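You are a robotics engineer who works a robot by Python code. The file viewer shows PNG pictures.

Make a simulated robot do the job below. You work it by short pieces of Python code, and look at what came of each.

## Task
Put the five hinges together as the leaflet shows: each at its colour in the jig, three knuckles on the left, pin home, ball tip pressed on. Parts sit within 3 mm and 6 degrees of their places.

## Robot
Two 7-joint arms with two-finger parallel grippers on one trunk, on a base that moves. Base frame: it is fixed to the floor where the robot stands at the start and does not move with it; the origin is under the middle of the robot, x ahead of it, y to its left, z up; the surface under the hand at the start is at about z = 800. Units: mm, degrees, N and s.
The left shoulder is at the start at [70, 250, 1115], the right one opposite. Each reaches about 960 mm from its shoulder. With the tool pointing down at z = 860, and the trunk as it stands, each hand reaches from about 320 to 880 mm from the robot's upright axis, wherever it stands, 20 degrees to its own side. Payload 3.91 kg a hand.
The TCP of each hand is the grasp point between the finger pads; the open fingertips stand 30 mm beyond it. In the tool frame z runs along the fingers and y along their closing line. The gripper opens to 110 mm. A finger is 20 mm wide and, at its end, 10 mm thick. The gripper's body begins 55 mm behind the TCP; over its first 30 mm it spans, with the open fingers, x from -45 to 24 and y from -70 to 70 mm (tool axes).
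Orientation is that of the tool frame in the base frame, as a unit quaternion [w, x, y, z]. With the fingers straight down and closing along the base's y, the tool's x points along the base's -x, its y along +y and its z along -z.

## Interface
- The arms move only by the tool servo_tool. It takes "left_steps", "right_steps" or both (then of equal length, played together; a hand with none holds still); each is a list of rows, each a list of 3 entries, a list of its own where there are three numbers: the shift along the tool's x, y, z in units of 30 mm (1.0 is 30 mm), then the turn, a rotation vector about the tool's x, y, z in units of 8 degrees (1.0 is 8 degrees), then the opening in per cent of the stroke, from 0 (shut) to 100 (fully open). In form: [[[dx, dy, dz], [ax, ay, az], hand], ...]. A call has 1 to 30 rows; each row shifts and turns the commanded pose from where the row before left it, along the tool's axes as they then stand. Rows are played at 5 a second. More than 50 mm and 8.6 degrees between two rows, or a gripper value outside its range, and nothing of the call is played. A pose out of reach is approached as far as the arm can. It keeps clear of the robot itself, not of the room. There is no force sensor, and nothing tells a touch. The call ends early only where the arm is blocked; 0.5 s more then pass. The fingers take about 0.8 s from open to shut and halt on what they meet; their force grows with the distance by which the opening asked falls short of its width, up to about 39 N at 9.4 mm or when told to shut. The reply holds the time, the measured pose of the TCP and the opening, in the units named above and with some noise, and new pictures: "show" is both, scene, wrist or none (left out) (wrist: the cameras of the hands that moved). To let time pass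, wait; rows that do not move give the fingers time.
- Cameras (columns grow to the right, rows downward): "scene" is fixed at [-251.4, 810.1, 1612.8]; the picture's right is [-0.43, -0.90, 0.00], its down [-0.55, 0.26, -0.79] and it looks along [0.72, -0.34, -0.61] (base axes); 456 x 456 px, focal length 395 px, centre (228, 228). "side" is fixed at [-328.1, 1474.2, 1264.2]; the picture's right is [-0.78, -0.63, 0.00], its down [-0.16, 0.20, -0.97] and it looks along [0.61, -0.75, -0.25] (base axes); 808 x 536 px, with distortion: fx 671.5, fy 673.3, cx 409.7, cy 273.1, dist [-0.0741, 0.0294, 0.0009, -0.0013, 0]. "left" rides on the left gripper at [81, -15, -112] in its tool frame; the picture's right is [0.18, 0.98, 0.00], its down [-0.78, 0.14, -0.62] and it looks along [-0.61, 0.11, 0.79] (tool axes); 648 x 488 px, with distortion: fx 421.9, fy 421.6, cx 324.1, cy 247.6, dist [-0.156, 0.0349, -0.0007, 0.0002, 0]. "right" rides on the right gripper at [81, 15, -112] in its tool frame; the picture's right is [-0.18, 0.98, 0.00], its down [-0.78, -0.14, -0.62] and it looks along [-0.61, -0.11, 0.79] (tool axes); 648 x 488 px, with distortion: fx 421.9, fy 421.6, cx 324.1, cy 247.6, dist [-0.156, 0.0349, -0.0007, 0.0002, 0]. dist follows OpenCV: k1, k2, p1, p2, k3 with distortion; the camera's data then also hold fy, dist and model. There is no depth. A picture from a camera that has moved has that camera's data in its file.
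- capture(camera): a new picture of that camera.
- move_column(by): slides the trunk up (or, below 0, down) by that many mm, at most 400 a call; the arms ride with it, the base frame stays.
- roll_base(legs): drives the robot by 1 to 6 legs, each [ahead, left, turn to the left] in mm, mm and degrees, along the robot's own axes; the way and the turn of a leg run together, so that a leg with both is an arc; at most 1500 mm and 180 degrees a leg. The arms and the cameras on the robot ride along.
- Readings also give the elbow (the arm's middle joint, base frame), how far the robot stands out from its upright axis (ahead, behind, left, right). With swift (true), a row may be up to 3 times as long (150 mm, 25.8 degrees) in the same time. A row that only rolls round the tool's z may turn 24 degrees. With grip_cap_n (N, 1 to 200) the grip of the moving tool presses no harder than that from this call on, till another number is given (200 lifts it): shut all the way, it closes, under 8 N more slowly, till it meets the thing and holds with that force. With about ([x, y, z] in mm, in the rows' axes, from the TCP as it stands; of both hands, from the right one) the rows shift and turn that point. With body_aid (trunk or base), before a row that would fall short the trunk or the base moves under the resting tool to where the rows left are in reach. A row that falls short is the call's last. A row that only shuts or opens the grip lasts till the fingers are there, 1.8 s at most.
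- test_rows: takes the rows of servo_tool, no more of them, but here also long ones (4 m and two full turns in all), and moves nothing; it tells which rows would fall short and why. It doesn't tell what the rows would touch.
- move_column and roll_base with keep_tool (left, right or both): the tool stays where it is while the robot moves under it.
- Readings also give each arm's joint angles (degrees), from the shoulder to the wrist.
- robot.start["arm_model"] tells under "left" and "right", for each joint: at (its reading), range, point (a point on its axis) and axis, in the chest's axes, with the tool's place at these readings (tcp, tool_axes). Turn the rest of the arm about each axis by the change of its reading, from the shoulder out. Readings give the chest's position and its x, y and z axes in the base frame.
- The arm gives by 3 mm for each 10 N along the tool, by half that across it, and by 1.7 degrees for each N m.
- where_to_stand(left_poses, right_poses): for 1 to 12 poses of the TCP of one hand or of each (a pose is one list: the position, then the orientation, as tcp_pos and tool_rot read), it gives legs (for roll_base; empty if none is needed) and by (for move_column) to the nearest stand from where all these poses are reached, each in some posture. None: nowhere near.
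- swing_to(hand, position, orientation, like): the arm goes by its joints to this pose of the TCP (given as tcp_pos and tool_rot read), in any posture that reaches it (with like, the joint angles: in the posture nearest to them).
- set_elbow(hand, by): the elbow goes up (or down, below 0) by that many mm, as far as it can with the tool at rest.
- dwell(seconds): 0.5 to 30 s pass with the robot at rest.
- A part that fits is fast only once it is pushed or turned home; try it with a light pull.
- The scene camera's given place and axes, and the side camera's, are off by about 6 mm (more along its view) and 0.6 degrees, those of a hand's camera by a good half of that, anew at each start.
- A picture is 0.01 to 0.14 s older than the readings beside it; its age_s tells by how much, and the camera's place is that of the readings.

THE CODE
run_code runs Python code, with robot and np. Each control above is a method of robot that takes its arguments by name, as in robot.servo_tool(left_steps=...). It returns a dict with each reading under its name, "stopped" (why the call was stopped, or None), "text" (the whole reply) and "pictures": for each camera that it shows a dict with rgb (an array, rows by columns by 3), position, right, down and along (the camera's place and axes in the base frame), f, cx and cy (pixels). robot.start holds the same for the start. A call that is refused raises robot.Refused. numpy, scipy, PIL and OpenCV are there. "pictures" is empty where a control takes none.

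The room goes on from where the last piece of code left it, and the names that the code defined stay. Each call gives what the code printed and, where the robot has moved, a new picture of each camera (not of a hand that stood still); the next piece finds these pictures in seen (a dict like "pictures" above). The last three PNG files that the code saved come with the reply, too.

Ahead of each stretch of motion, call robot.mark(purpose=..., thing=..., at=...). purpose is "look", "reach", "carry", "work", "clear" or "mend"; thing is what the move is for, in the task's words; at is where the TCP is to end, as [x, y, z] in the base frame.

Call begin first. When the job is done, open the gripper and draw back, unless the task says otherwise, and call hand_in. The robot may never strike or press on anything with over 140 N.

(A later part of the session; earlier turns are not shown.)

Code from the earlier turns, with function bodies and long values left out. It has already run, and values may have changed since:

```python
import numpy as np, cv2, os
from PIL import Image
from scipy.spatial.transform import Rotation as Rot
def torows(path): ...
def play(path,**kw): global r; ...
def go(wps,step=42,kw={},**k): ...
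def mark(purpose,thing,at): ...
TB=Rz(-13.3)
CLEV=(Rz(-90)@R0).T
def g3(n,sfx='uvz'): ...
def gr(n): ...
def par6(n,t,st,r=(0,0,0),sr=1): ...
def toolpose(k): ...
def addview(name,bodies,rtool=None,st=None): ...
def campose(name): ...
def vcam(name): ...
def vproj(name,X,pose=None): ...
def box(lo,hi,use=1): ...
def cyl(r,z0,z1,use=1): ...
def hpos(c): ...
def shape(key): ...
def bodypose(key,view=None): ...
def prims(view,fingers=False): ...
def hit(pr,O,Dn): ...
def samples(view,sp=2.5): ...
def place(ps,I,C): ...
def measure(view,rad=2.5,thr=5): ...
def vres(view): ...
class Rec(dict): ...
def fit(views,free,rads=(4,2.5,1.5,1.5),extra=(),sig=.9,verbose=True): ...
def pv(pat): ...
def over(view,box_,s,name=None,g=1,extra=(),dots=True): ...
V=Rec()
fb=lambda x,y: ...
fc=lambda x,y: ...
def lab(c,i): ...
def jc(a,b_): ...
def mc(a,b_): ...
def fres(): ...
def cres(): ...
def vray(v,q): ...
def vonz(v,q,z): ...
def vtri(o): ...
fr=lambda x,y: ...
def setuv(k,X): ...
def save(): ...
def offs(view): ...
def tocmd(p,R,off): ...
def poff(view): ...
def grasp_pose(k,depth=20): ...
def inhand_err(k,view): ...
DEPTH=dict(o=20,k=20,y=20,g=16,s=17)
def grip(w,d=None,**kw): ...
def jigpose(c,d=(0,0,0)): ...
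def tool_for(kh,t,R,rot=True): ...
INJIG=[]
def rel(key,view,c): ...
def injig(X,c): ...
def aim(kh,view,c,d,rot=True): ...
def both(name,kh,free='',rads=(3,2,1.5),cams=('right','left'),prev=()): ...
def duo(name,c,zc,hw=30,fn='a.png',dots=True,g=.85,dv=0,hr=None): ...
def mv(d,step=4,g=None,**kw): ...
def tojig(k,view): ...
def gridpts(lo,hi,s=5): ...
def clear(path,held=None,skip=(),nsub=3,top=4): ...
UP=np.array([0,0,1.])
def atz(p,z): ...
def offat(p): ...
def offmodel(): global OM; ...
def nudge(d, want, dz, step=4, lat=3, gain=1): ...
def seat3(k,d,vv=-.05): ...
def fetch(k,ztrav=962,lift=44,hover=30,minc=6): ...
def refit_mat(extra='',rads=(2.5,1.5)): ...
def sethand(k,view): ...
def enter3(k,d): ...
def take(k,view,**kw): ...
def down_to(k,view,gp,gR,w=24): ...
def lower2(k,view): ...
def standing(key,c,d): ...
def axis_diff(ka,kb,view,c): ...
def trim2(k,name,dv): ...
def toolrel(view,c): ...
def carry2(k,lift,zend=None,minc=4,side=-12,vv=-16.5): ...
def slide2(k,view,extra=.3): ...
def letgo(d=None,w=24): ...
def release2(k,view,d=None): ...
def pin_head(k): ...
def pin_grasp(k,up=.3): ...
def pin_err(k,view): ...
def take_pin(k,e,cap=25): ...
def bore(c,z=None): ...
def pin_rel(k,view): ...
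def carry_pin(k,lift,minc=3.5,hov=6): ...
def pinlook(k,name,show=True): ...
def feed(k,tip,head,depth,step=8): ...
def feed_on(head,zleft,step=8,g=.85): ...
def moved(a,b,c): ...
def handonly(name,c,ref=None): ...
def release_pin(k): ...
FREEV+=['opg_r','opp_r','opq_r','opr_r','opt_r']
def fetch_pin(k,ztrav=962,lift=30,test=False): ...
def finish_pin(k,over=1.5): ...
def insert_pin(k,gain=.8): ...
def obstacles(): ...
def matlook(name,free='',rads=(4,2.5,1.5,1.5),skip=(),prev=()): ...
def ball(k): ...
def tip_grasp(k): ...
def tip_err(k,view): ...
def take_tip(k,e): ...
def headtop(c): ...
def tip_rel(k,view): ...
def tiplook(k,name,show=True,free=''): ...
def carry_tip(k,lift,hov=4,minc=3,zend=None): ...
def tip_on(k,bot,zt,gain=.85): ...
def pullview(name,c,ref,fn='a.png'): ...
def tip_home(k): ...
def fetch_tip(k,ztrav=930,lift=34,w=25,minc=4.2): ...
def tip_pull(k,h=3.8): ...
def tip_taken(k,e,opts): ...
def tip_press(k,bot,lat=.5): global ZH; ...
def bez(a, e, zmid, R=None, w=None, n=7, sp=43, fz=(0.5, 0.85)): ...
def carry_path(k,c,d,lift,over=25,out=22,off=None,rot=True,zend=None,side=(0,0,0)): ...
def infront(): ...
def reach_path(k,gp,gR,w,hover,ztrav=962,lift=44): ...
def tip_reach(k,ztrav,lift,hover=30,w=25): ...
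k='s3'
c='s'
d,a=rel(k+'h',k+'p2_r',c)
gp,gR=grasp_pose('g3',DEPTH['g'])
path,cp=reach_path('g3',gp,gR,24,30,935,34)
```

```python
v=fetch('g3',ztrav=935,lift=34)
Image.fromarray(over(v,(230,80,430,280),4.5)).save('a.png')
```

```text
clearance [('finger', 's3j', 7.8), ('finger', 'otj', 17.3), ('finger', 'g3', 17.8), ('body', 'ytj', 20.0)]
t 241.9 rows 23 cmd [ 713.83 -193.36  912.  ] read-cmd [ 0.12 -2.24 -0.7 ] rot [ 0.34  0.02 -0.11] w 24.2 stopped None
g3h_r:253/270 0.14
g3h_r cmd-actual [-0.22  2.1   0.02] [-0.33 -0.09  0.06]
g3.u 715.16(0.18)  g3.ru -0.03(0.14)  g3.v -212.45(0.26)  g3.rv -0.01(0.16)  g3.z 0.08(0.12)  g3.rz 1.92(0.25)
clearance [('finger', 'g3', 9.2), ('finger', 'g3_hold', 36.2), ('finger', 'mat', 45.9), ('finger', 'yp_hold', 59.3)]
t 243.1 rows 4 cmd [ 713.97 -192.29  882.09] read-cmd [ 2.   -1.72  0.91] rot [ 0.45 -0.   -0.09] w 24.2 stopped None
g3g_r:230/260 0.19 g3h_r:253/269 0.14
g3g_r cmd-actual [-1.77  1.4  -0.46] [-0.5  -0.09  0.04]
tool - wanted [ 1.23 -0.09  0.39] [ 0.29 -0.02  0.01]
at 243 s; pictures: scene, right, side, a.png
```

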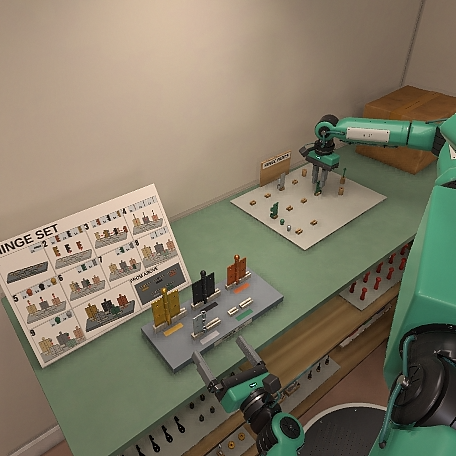

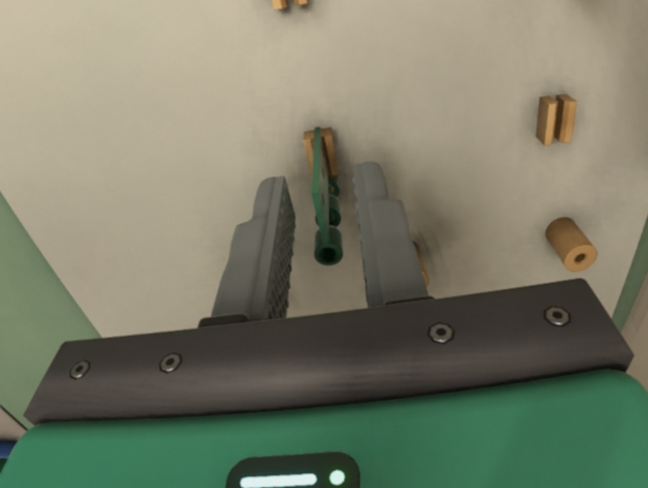

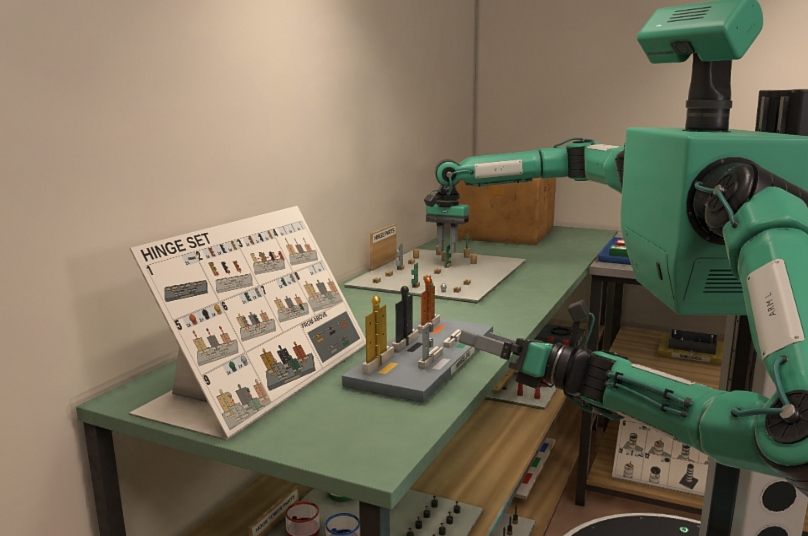

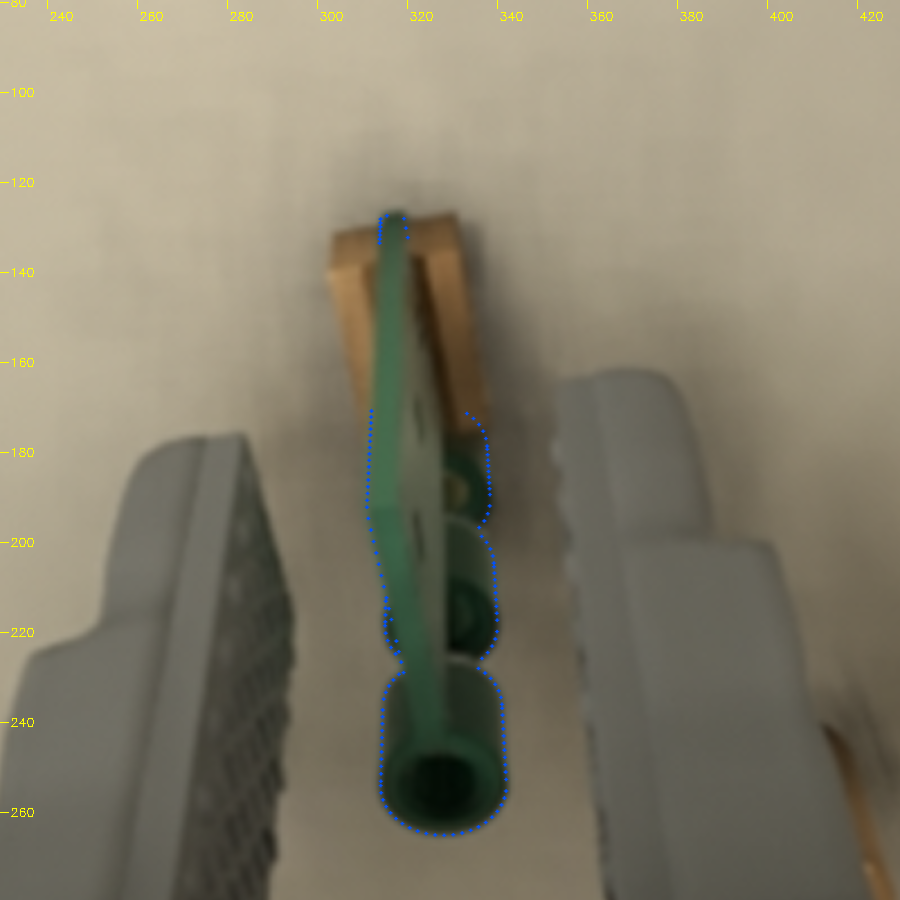

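```python
k='g3';c='g';v=take(k,v)
path,cp=carry_path(k,c,(0,-.3,V['jig.h'+c]+4),46,zend=934,off=offat(jigpose(c,(0,19,100))[0]));print(len(path),TB@cp)
clear(path,k+'h',skip=(k+'_hold','mat'),top=10)
```

```text
t 243.7 rows 2 cmd [ 713.05 -192.22  882.09] read-cmd [ 1.62 -2.1   0.41] rot [ 0.45 -0.   -0.09] w 1.2 stopped None
g3c_r:96/113 0.09
g3c_r cmd-actual [-1.    1.62  0.08] [-0.55 -0.08  0.02]
(array([  0.43, -19.04, -73.73]), array([-0.36,  0.03, -0.03]))
22 [462.71 414.54 907.78]
clearance [('held', 'jig', 3.8), ('body', 'ktj', 32.2), ('body', 'lefthand', 34.4), ('finger', 'otj', 37.9), ('held', 'o2_hold', 41.1), ('held', 'k2_hold', 41.2), ('held', 'y3_hold', 43.0), ('finger', 'o2j', 43.7), ('held', 'st', 44.4), ('finger', 'opj', 44.8)]
at 244 s; pictures: scene, right, side
```

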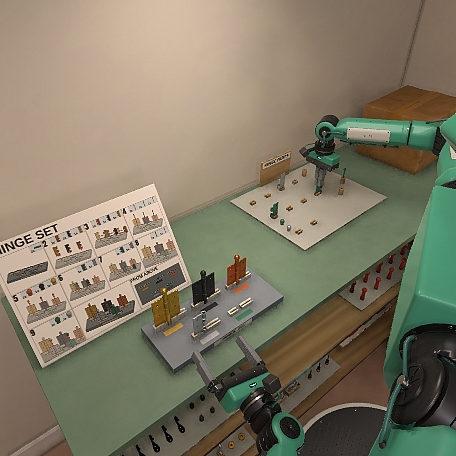

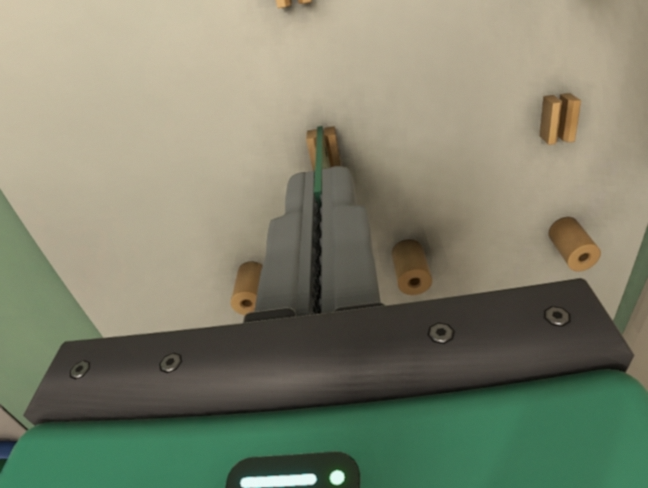

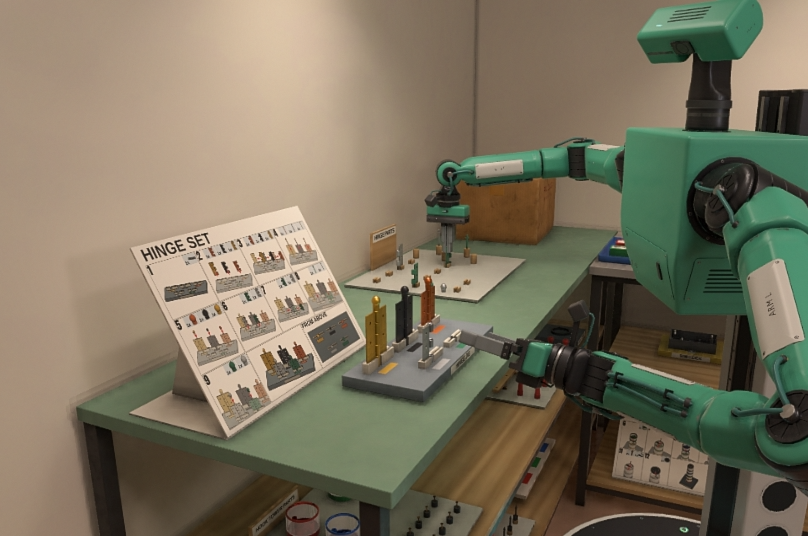

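```python
path,cp=carry_path(k,c,(-.9,.5,V['jig.h'+c]+4),46,zend=934,off=offat(jigpose(c,(0,19,100))[0]))
mark('carry','green three-knuckle leaf',cp-UP*14.5);play(path)
both(k+'p',k+'h');d,a=rel(k+'h',k+'p_r',c);duo(k+'p',c,V['H.'+c]*.45,V['H.'+c]*.7,dv=15)
```

```text
t 248.9 rows 22 cmd [461.81 415.34 907.78] read-cmd [ 1.12 -2.36  2.42] rot [ 0.12 -0.17  0.13] w 1.2 stopped None
g3p_r:969/1151 0.24 g3p_l:1615/1745 0.24
g3p_r cmd-actual [-1.03  1.5  -1.73] [-0.06  0.28 -0.03]
g3h.u 0.06(0.10)  g3h.ru -0.39(0.27)  g3h.v -18.17(0.16)  g3h.rv -0.04(0.13)  g3h.z -73.00(0.15)  g3h.rz 0.04(0.18)
g3h from its place [ 0.9   0.98 15.35] tilt/turn [-0.08 -0.43 -0.03]
at 249 s; pictures: scene, right, side, a.png
```

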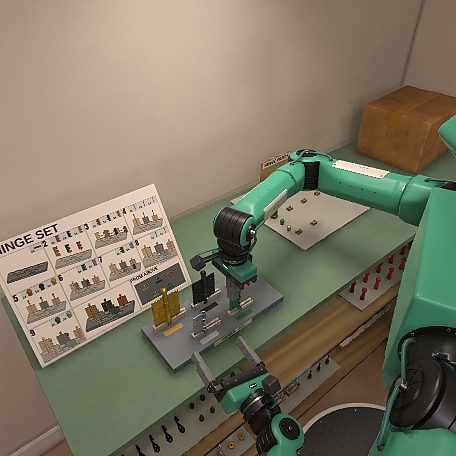

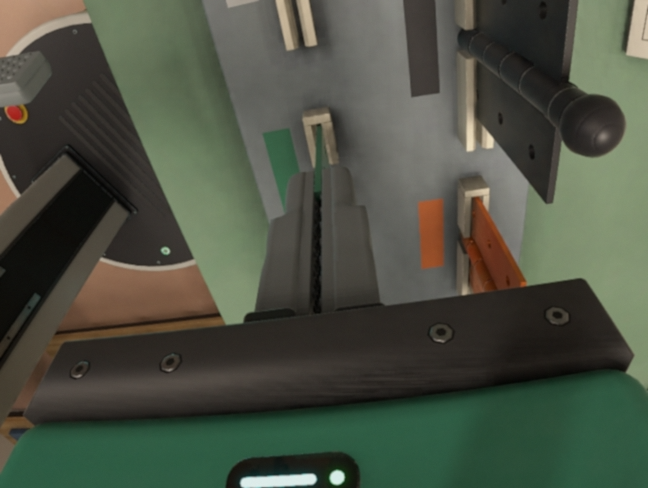

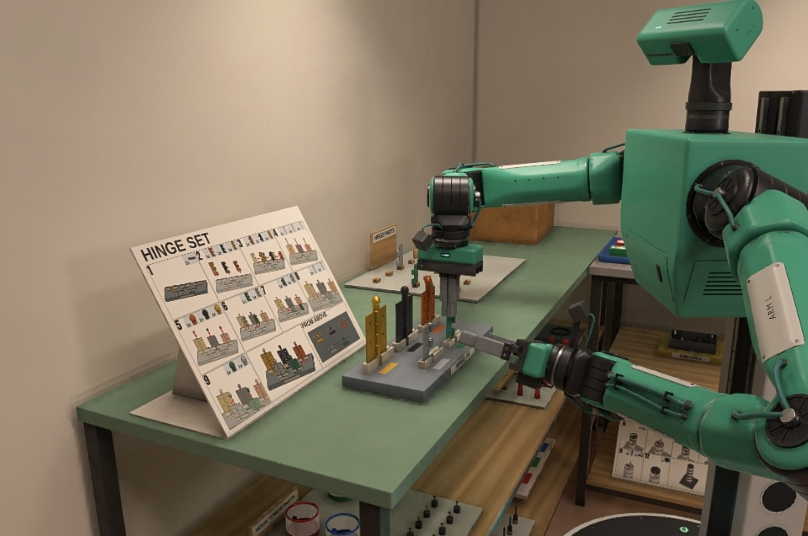

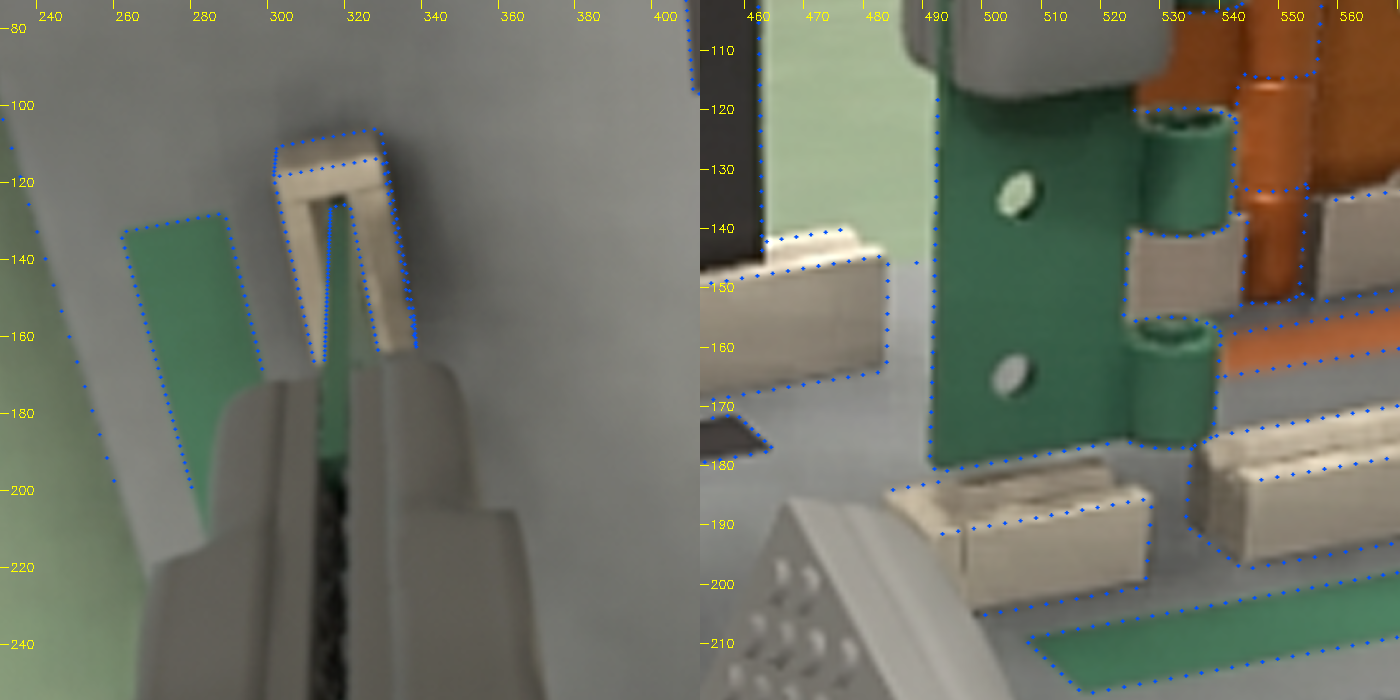

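```python
enter3(k,d)
```

```text
t 249.9 rows 4 cmd [460.92 413.73 900.3 ] read-cmd [ 0.48 -2.85  1.2 ] rot [ 0.12 -0.17  0.13] w 1.2 stopped None
g3q_r:952/1126 0.28 g3q_l:1592/1719 0.24
g3q_r cmd-actual [-1.05  1.41 -1.8 ] [-0.02  0.29 -0.02]
g3h.u 0.05(0.12)  g3h.ru -0.61(0.29)  g3h.v -18.27(0.18)  g3h.rv -0.00(0.14)  g3h.z -73.10(0.19)  g3h.rz 0.03(0.18)
g3h from its place [ 0.02 -0.68  7.85] tilt/turn [-0.33 -0.41 -0.05]
t 250.8 rows 3 cmd [460.9  414.56 892.24] read-cmd [ 0.69 -1.16  3.26] rot [ 0.12 -0.17  0.13] w 1.2 stopped None
g3s_r:954/1121 0.28 g3s_l:1593/1703 0.23
g3s_r cmd-actual [-1.11  1.45 -2.73] [-0.01  0.31 -0.  ]
g3h.u 0.06(0.12)  g3h.ru -0.64(0.29)  g3h.v -18.30(0.19)  g3h.rv -0.00(0.14)  g3h.z -73.14(0.16)  g3h.rz 0.03(0.18)
g3h from its place [0.1  0.06 0.69] tilt/turn [-0.38 -0.43 -0.07]
t 251.4 rows 1 cmd [460.9  414.56 892.24] read-cmd [-0.37 -2.14  2.06] rot [ 0.05 -0.08  0.13] w 24.4 stopped None
g3t_r:1128/1305 0.28 g3t_l:1526/1628 0.23
g3t_r cmd-actual [-0.42  1.83 -1.62] [ 0.02  0.24 -0.02]
g3j from its place [-0.31  0.15  0.53] tilt/turn [-0.38  0.02 -0.13]
at 251 s; pictures: scene, right, side, a.png
```

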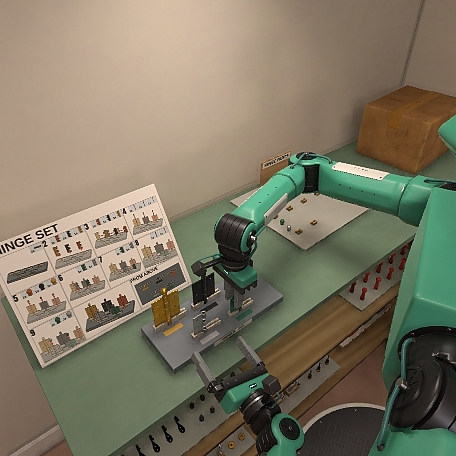

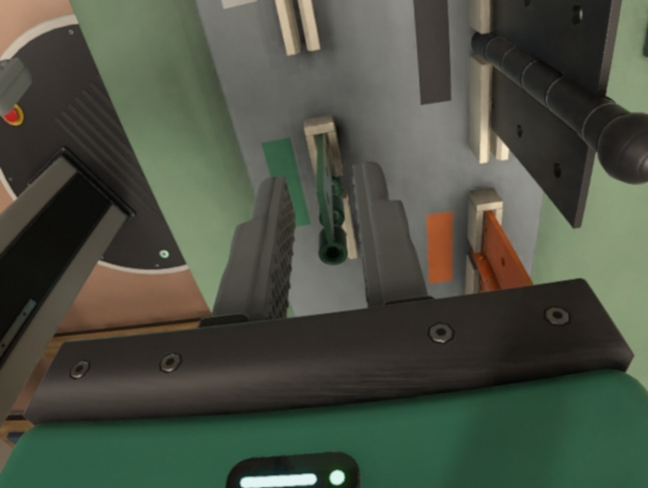

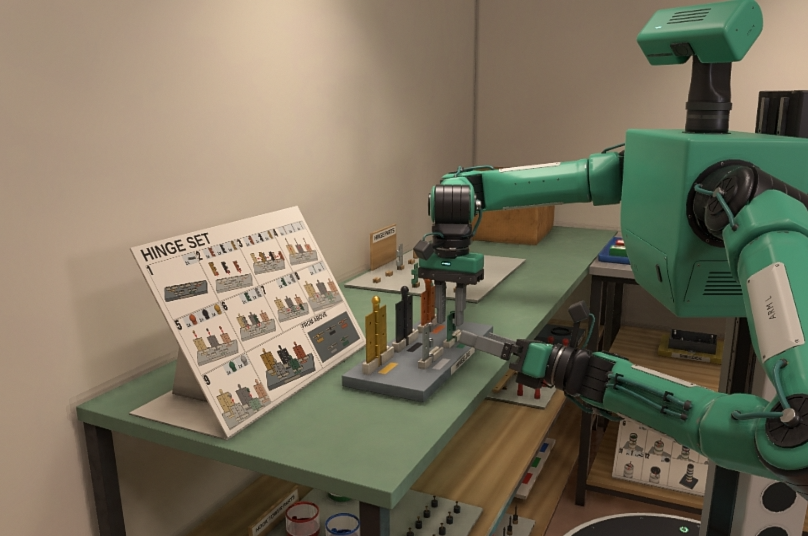

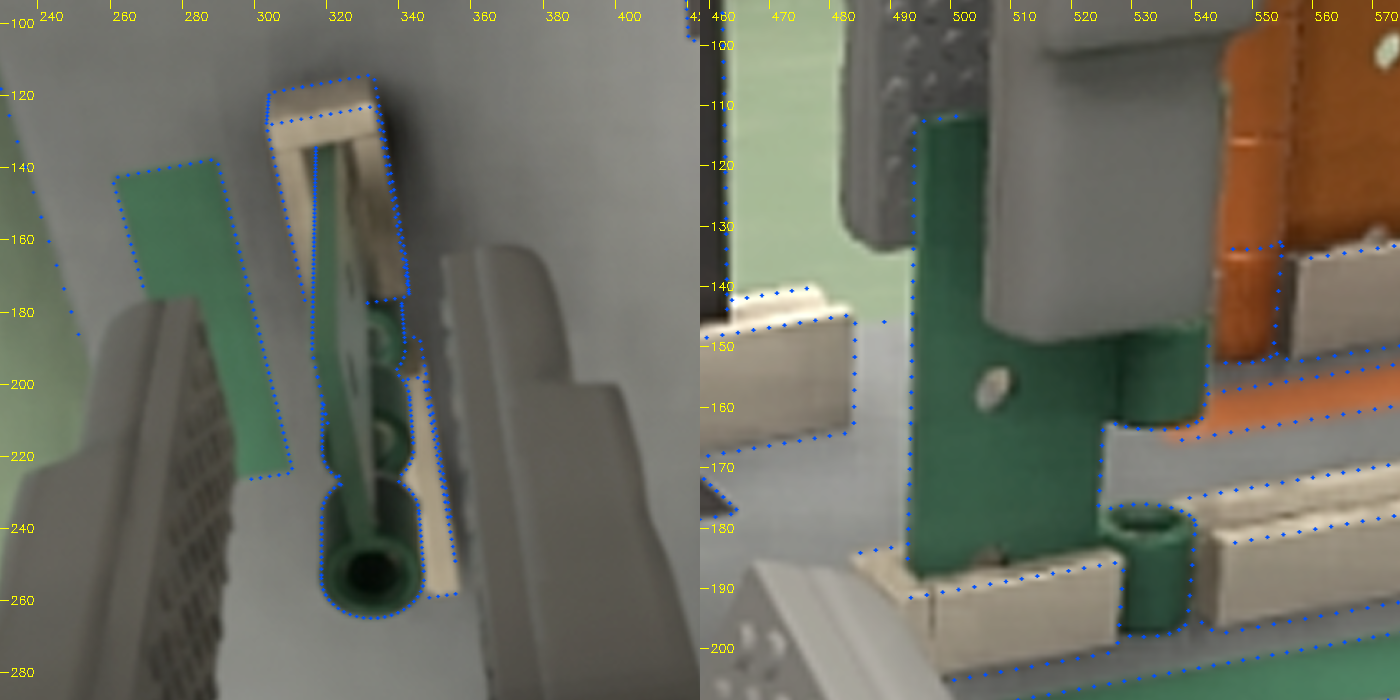

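```python
standing('g3j','g',(-.25,.1,.35));print(INJIG);FREEV.append('g3t_r');offmodel()
gp,gR=grasp_pose('s2',DEPTH['s']);print(gp,Rot.from_matrix(gR@CLEV).as_rotvec(degrees=True))
path,cp=reach_path('s2',gp,gR,24,30,935,34);print(len(path));m=clear(path,top=7)
t=robot.test_rows(right_steps=torows(path))['text'];print(t[:200])
if m>6 and 'every row is in reach' in t:
    v=fetch('s2',ztrav=935,lift=34)
    Image.fromarray(over(v,(230,60,430,260),4.5)).save('a.png')
```

```text
['o3j', 'k3j', 'y3j', 'o2j', 'k2j', 'y2j', 'opj', 'kpj', 'ypj', 'otj', 'ktj', 'ytj', 's3j', 'g3j']
[ 822.8  -118.34  890.99] [0.   0.   1.38]
20
clearance [('finger', 'g3j', 7.0), ('finger', 's2', 17.2), ('body', 'ktj', 21.8), ('finger', 'otj', 21.9), ('finger', 'o2j', 22.4), ('body', 'lefthand', 28.4), ('finger', 'opj', 29.7)]
every row is in reach
clearance [('finger', 'g3j', 7.0), ('finger', 's2', 17.2), ('body', 'ktj', 21.8), ('finger', 'otj', 21.9)]
t 256.3 rows 20 cmd [ 822.04 -117.9   920.38] read-cmd [ 0.86 -1.51  1.42] rot [ 0.18  0.02 -0.05] w 24.4 stopped None
s2h_r:315/378 0.24
s2h_r cmd-actual [-1.49  1.4   0.19] [-0.12  0.02  0.12]
s2.u 822.39(0.18)  s2.ru 0.09(0.18)  s2.v -99.62(0.28)  s2.rv 0.24(0.25)  s2.z -0.04(0.14)  s2.rz 1.40(0.30)
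clearance [('finger', 's2', 8.3), ('body', 'sign', 32.6), ('finger', 'mat', 33.0), ('body', 'mat', 33.7)]
t 257.5 rows 4 cmd [ 822.07 -117.62  890.78] read-cmd [-0.27 -1.22  0.12] rot [ 0.19 -0.04 -0.17] w 24.4 stopped None
s2g_r:287/389 0.22 s2h_r:311/378 0.24
s2g_r cmd-actual [-0.77  1.63  0.27] [-0.14  0.01  0.23]
tool - wanted [-0.37 -0.78 -0.48] [ 0.03 -0.06 -0.17]
at 258 s; pictures: scene, right, side, a.png
```

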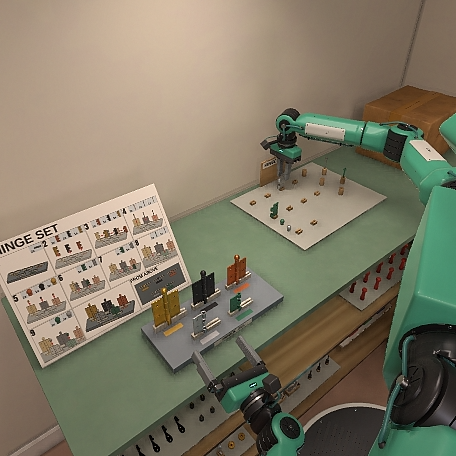

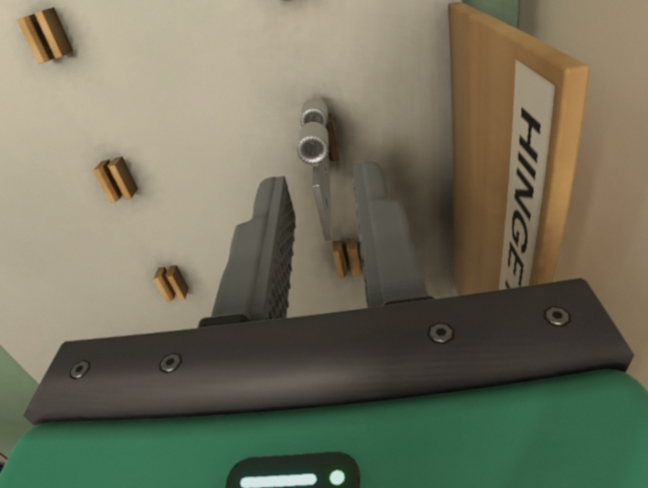

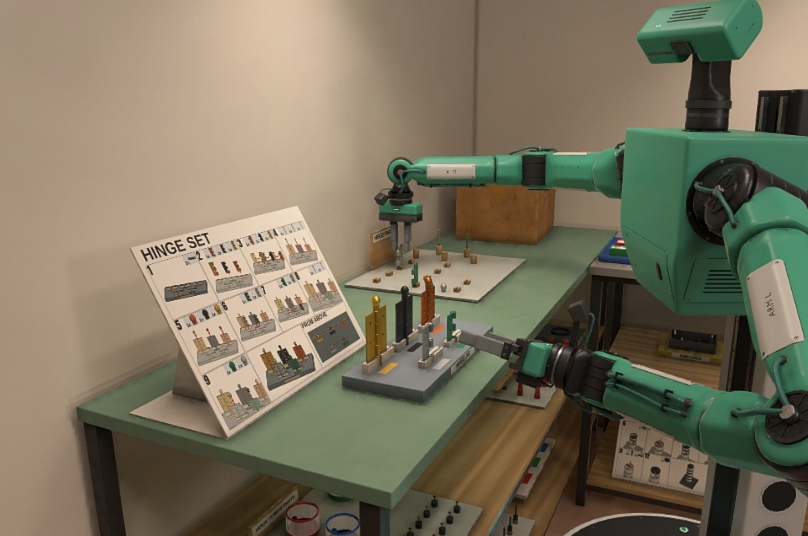

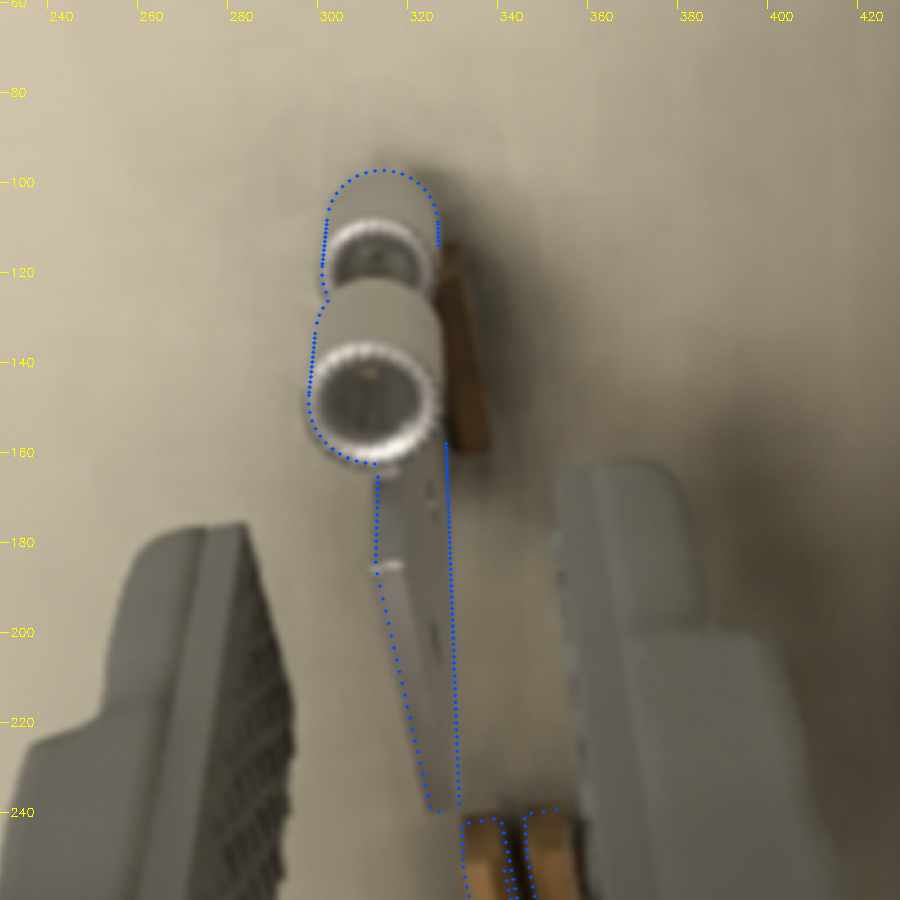

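```python
k='s2';c='s';v=take(k,v)
for lift,zend,side in((84,982,-6),(84,985,-3)):
    path,cp=carry_path(k,c,(0,-16.5,V['jig.h'+c]+4),lift,zend=zend,off=offat(jigpose(c,(0,-30,110))[0]),side=(0,side,0));print(len(path))
    clear(path,k+'h',skip=(k+'_hold','mat','jig'),top=8)
print(np.array([TB@p[0] for p in path]).round(0)[-10:])
```

```text
t 258.1 rows 1 cmd [ 822.07 -117.62  890.78] read-cmd [ 0.04 -0.78 -0.28] rot [ 0.2   0.12 -0.17] w 1.5 stopped None
s2c_r:98/146 0.22
s2c_r cmd-actual [-1.22  1.16  0.58] [-0.15 -0.11  0.21]
(array([ -0.37,  19.19, -82.16]), array([0.05, 0.18, 0.14]))
26
clearance [('held', 's3j', 4.2), ('finger', 's3j', 18.8), ('held', 'g3j', 19.8), ('held', 'o2j', 25.3), ('held', 'otj', 26.9), ('held', 'g2', 29.7), ('held', 'opj', 30.9), ('held', 'o3j', 32.6)]
26
clearance [('held', 's3j', 4.2), ('finger', 's3j', 18.8), ('held', 'g3j', 22.6), ('held', 'otj', 26.3), ('held', 'o2j', 27.0), ('held', 'g2', 30.4), ('held', 'opj', 31.5), ('held', 'o3j', 33.6)]
[[490. 331. 985.]
 [478. 372. 985.]
 [469. 411. 985.]
 [465. 446. 984.]
 [463. 466. 974.]
 [463. 469. 953.]
 [463. 470. 933.]
 [463. 470. 922.]
 [463. 471. 918.]
 [463. 471. 918.]]
at 258 s; pictures: scene, right, side
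```

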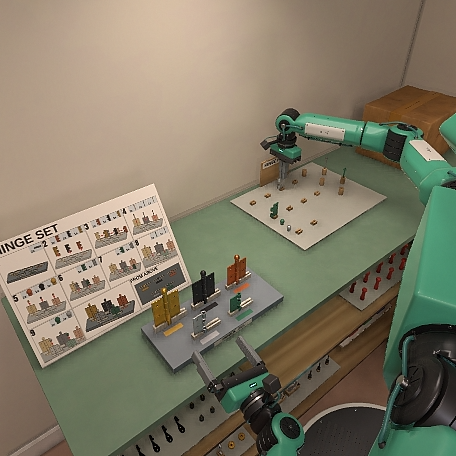

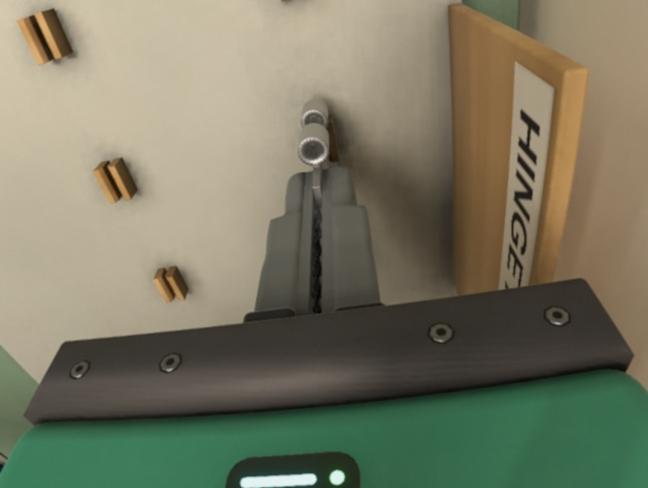

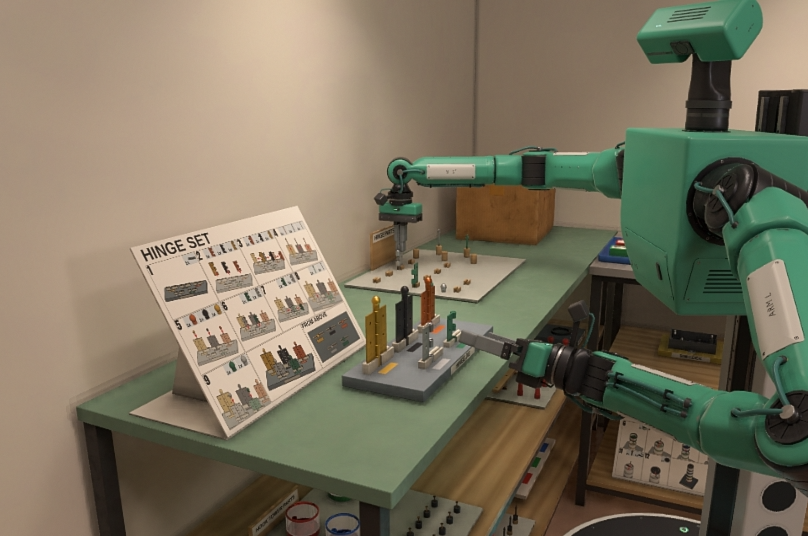

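```python
d,a=carry2('s2',80,zend=984,side=-11,vv=-17)
```

```text
26
clearance [('held', 's3j', 4.7), ('finger', 's3j', 19.3), ('held', 'g3j', 21.0), ('held', 'o2j', 27.3), ('held', 'g2', 27.3), ('held', 'otj', 27.8)]
t 264.2 rows 26 cmd [462.51 470.31 917.98] read-cmd [ 1.73 -3.07  2.12] rot [ 0.34  0.25 -0.13] w 1.5 stopped None
s2p_r:1031/1245 0.32 s2p_l:1591/1713 0.25
s2p_r cmd-actual [-1.65  2.55 -1.97] [-0.37 -0.2   0.15]
s2h.u 0.21(0.11)  s2h.ru -0.19(0.21)  s2h.v 19.10(0.17)  s2h.rv 0.08(0.12)  s2h.z -81.73(0.15)  s2h.rz -0.06(0.18)
s2h from its place [  2.14 -18.02  17.22] tilt/turn [ 0.02  0.16 -0.3 ]
at 264 s; pictures: scene, right, side, a.png
```

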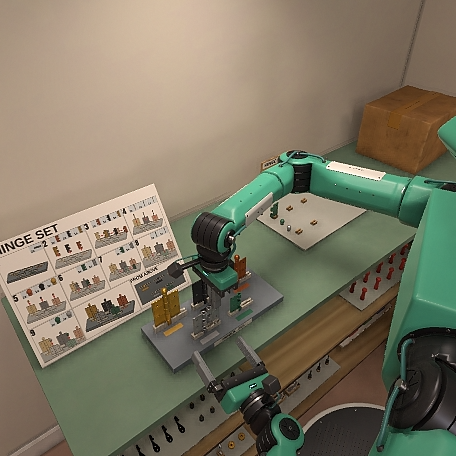

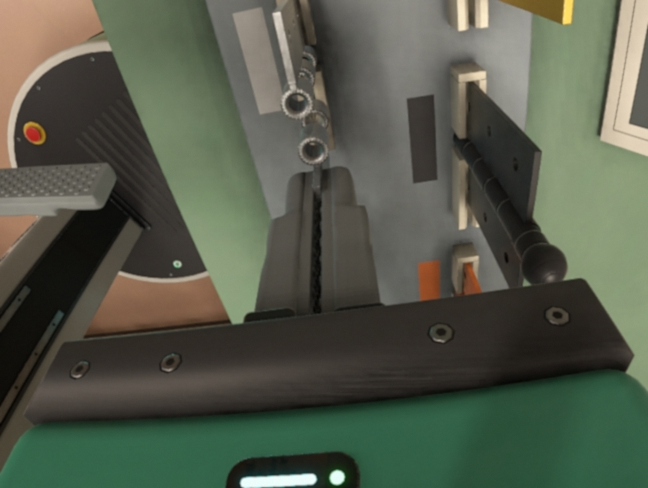

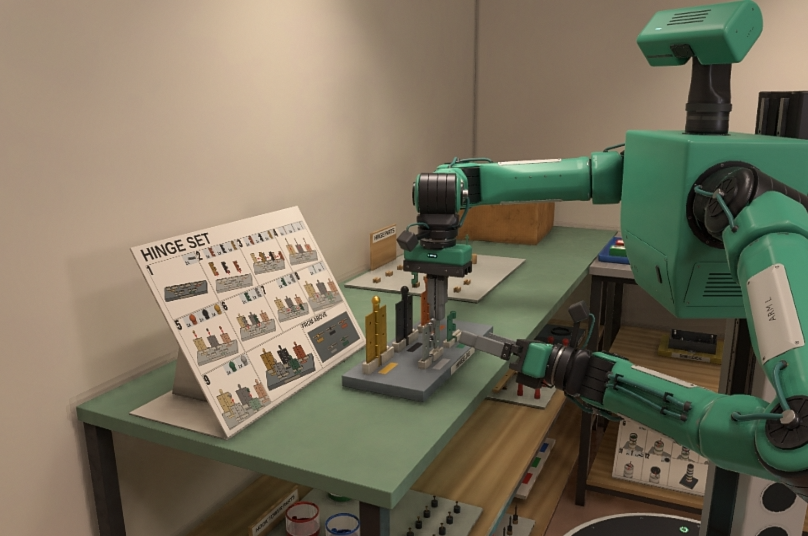

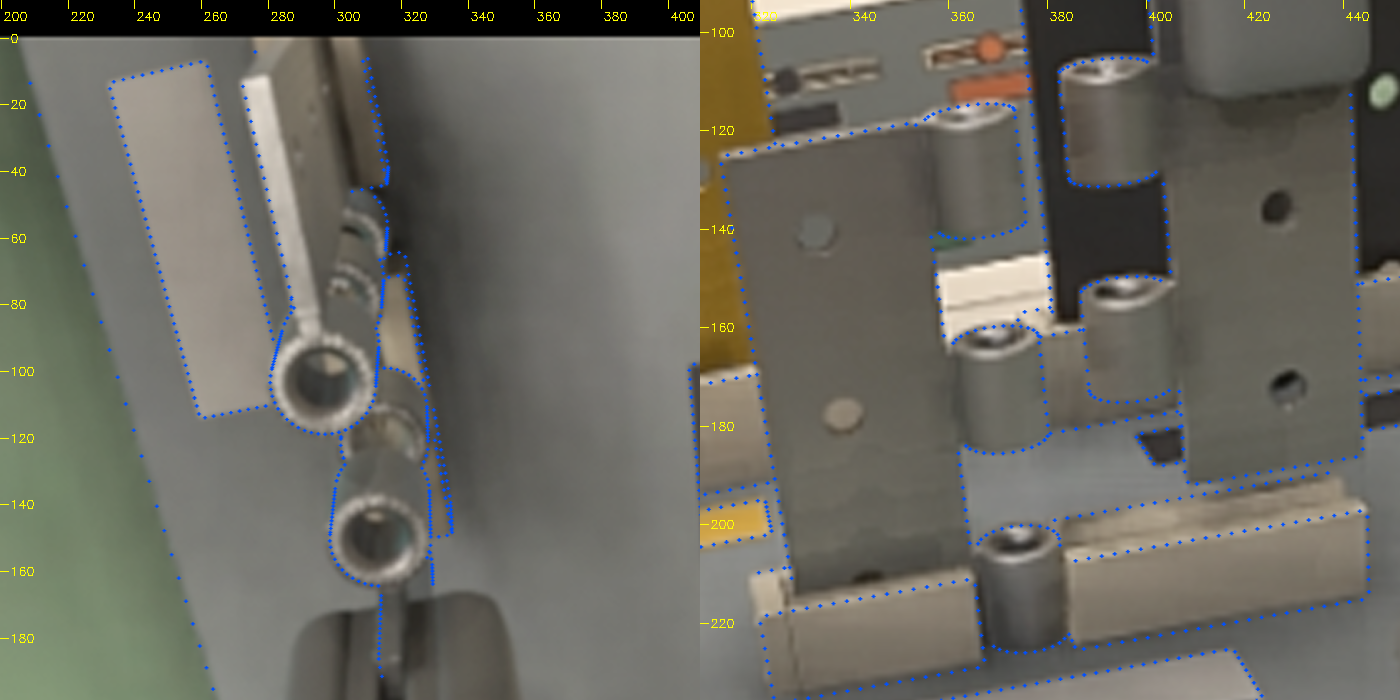

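```python
def lower2(k,view,v1=-15.5,v2=-13.5,du=0):
    c=k[0];h=V['jig.h'+c];d,_=rel(k+'h',view,c)
    p1,R1_=aim(k+'h',view,c,(du,v1,h+.8));p2,_=aim(k+'h',view,c,(du,v2,.8))
    go([(p1,R1_,None,2.2),(p2,R1_,None,5.)]);both(k+'q',k+'h',free=c+'3j.*');d,a=rel(k+'h',k+'q_r',c);rel(c+'3j',None,c);duo(k+'q',c,V['H.'+c]*.55,V['H.'+c]*.55,dv=-5);return d,a
d,a=lower2('s2','s2p_r',-16.8,-14.8,du=.2)
```

```text
s2h from its place [  2.14 -18.02  17.22] tilt/turn [ 0.02  0.16 -0.3 ]
t 265.7 rows 6 cmd [460.42 473.53 901.56] read-cmd [-0.34 -1.72  3.84] rot [-0.02 -0.03 -0.02] w 1.5 stopped None
s2q_r:1094/1257 0.28 s2q_l:1535/1638 0.25
s2q_r cmd-actual [-0.83  1.18 -3.52] [ 0.04  0.14 -0.05]
s2h.u 0.11(0.13)  s2h.ru -0.15(0.24)  s2h.v 19.23(0.20)  s2h.rv 0.02(0.13)  s2h.z -82.05(0.16)  s2h.rz -0.02(0.20)
s2h from its place [ -0.3  -13.89   1.89] tilt/turn [-0.38 -0.39  0.24]
s3j from its place [-0.24 -0.95  0.43] tilt/turn [-0.05 -0.12  0.16]
at 266 s; pictures: scene, right, side, a.png
```

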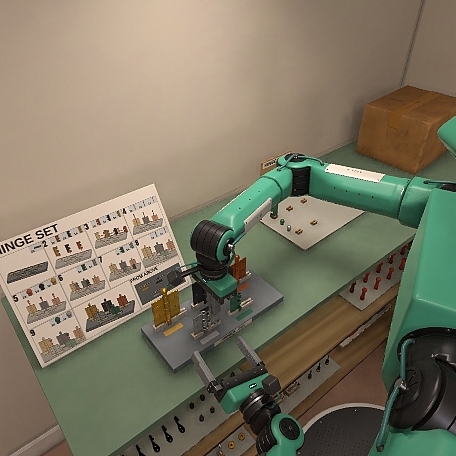

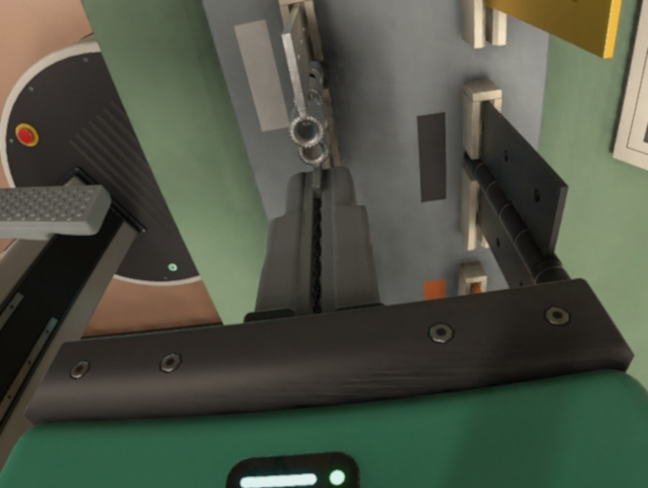

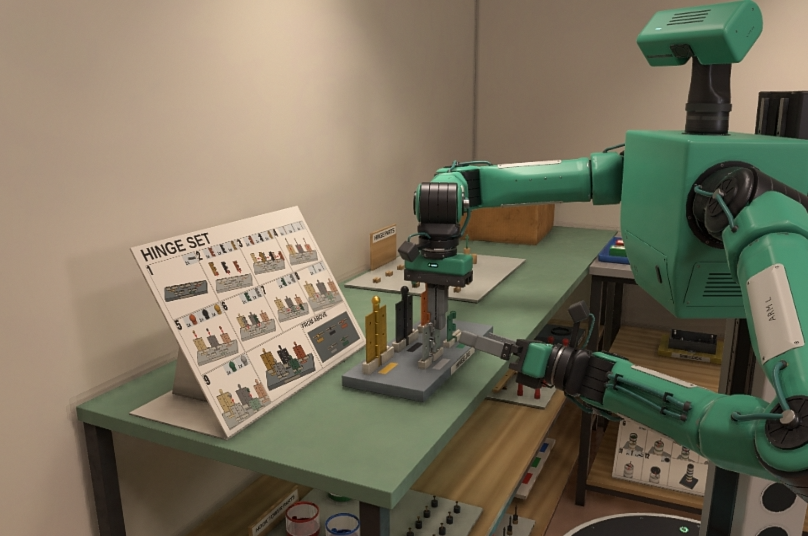

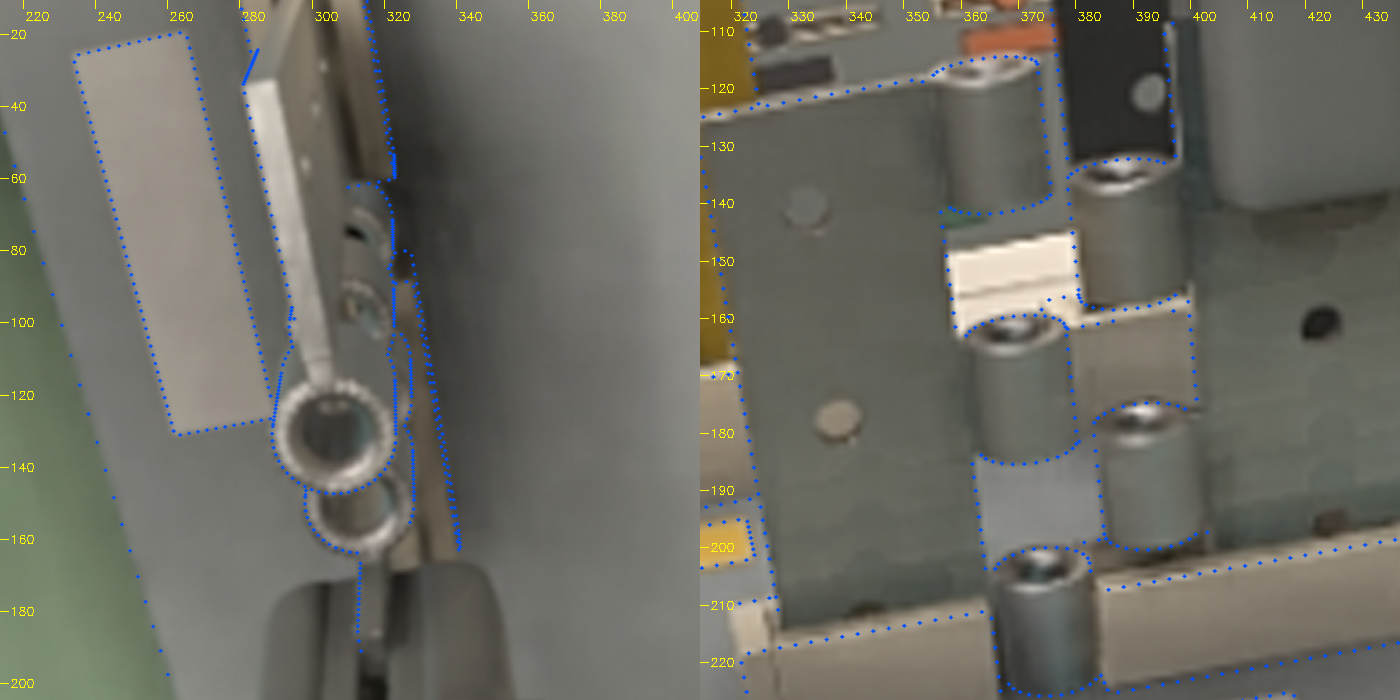

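```python
mv((.15,.5,-1.5),step=1.);both('s2q2','s2h',free='s3j.*');d,a=rel('s2h','s2q2_r','s');e=axis_diff('s2h','s3j','s2q2_r','s')
if abs(e[2])<.45: e=slide2('s2','s2q2_r',extra=.5)
else: duo('s2q2','s',38,38,dv=-5)
```

```text
t 266.4 rows 3 cmd [460.57 474.03 900.06] read-cmd [ 1.37 -1.32  3.84] rot [-0.02 -0.03 -0.02] w 1.5 stopped None
s2q2_r:1074/1249 0.28 s2q2_l:1511/1631 0.25
s2q2_r cmd-actual [-0.75  1.04 -3.43] [ 0.04  0.11 -0.04]
s2h.u 0.11(0.13)  s2h.ru -0.16(0.26)  s2h.v 19.14(0.21)  s2h.rv 0.01(0.13)  s2h.z -81.88(0.16)  s2h.rz -0.02(0.20)
s2h from its place [ -0.27 -13.32   0.48] tilt/turn [-0.38 -0.36  0.23]
bore offset low/high [ -0.09 -12.27   0.07] [ -0.27 -12.11   0.07]
bore offset low/high [ -0.09 -12.27   0.07] [ -0.27 -12.11   0.07]
t 267.7 rows 5 cmd [460.59 486.72 900.05] read-cmd [ 0.01 -2.29  3.35] rot [-0.18 -0.01 -0.02] w 1.5 stopped None
s2s_r:1032/1193 0.26 s2s_l:1531/1646 0.23
s2s_r cmd-actual [-0.6   1.48 -3.47] [ 0.15  0.13 -0.03]
s2h.u 0.12(0.14)  s2h.ru 0.15(0.27)  s2h.v 19.12(0.21)  s2h.rv -0.01(0.13)  s2h.z -82.18(0.20)  s2h.rz -0.01(0.20)
s2h from its place [-0.29 -1.24  0.18] tilt/turn [-0.18 -0.41  0.23]
s3j from its place [-0.18 -0.92  0.12] tilt/turn [-0.05 -0.06  0.32]
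bore offset low/high [-0.24 -0.27  0.06] [-0.41 -0.21  0.06]
at 268 s; pictures: scene, right, side, a.png
```

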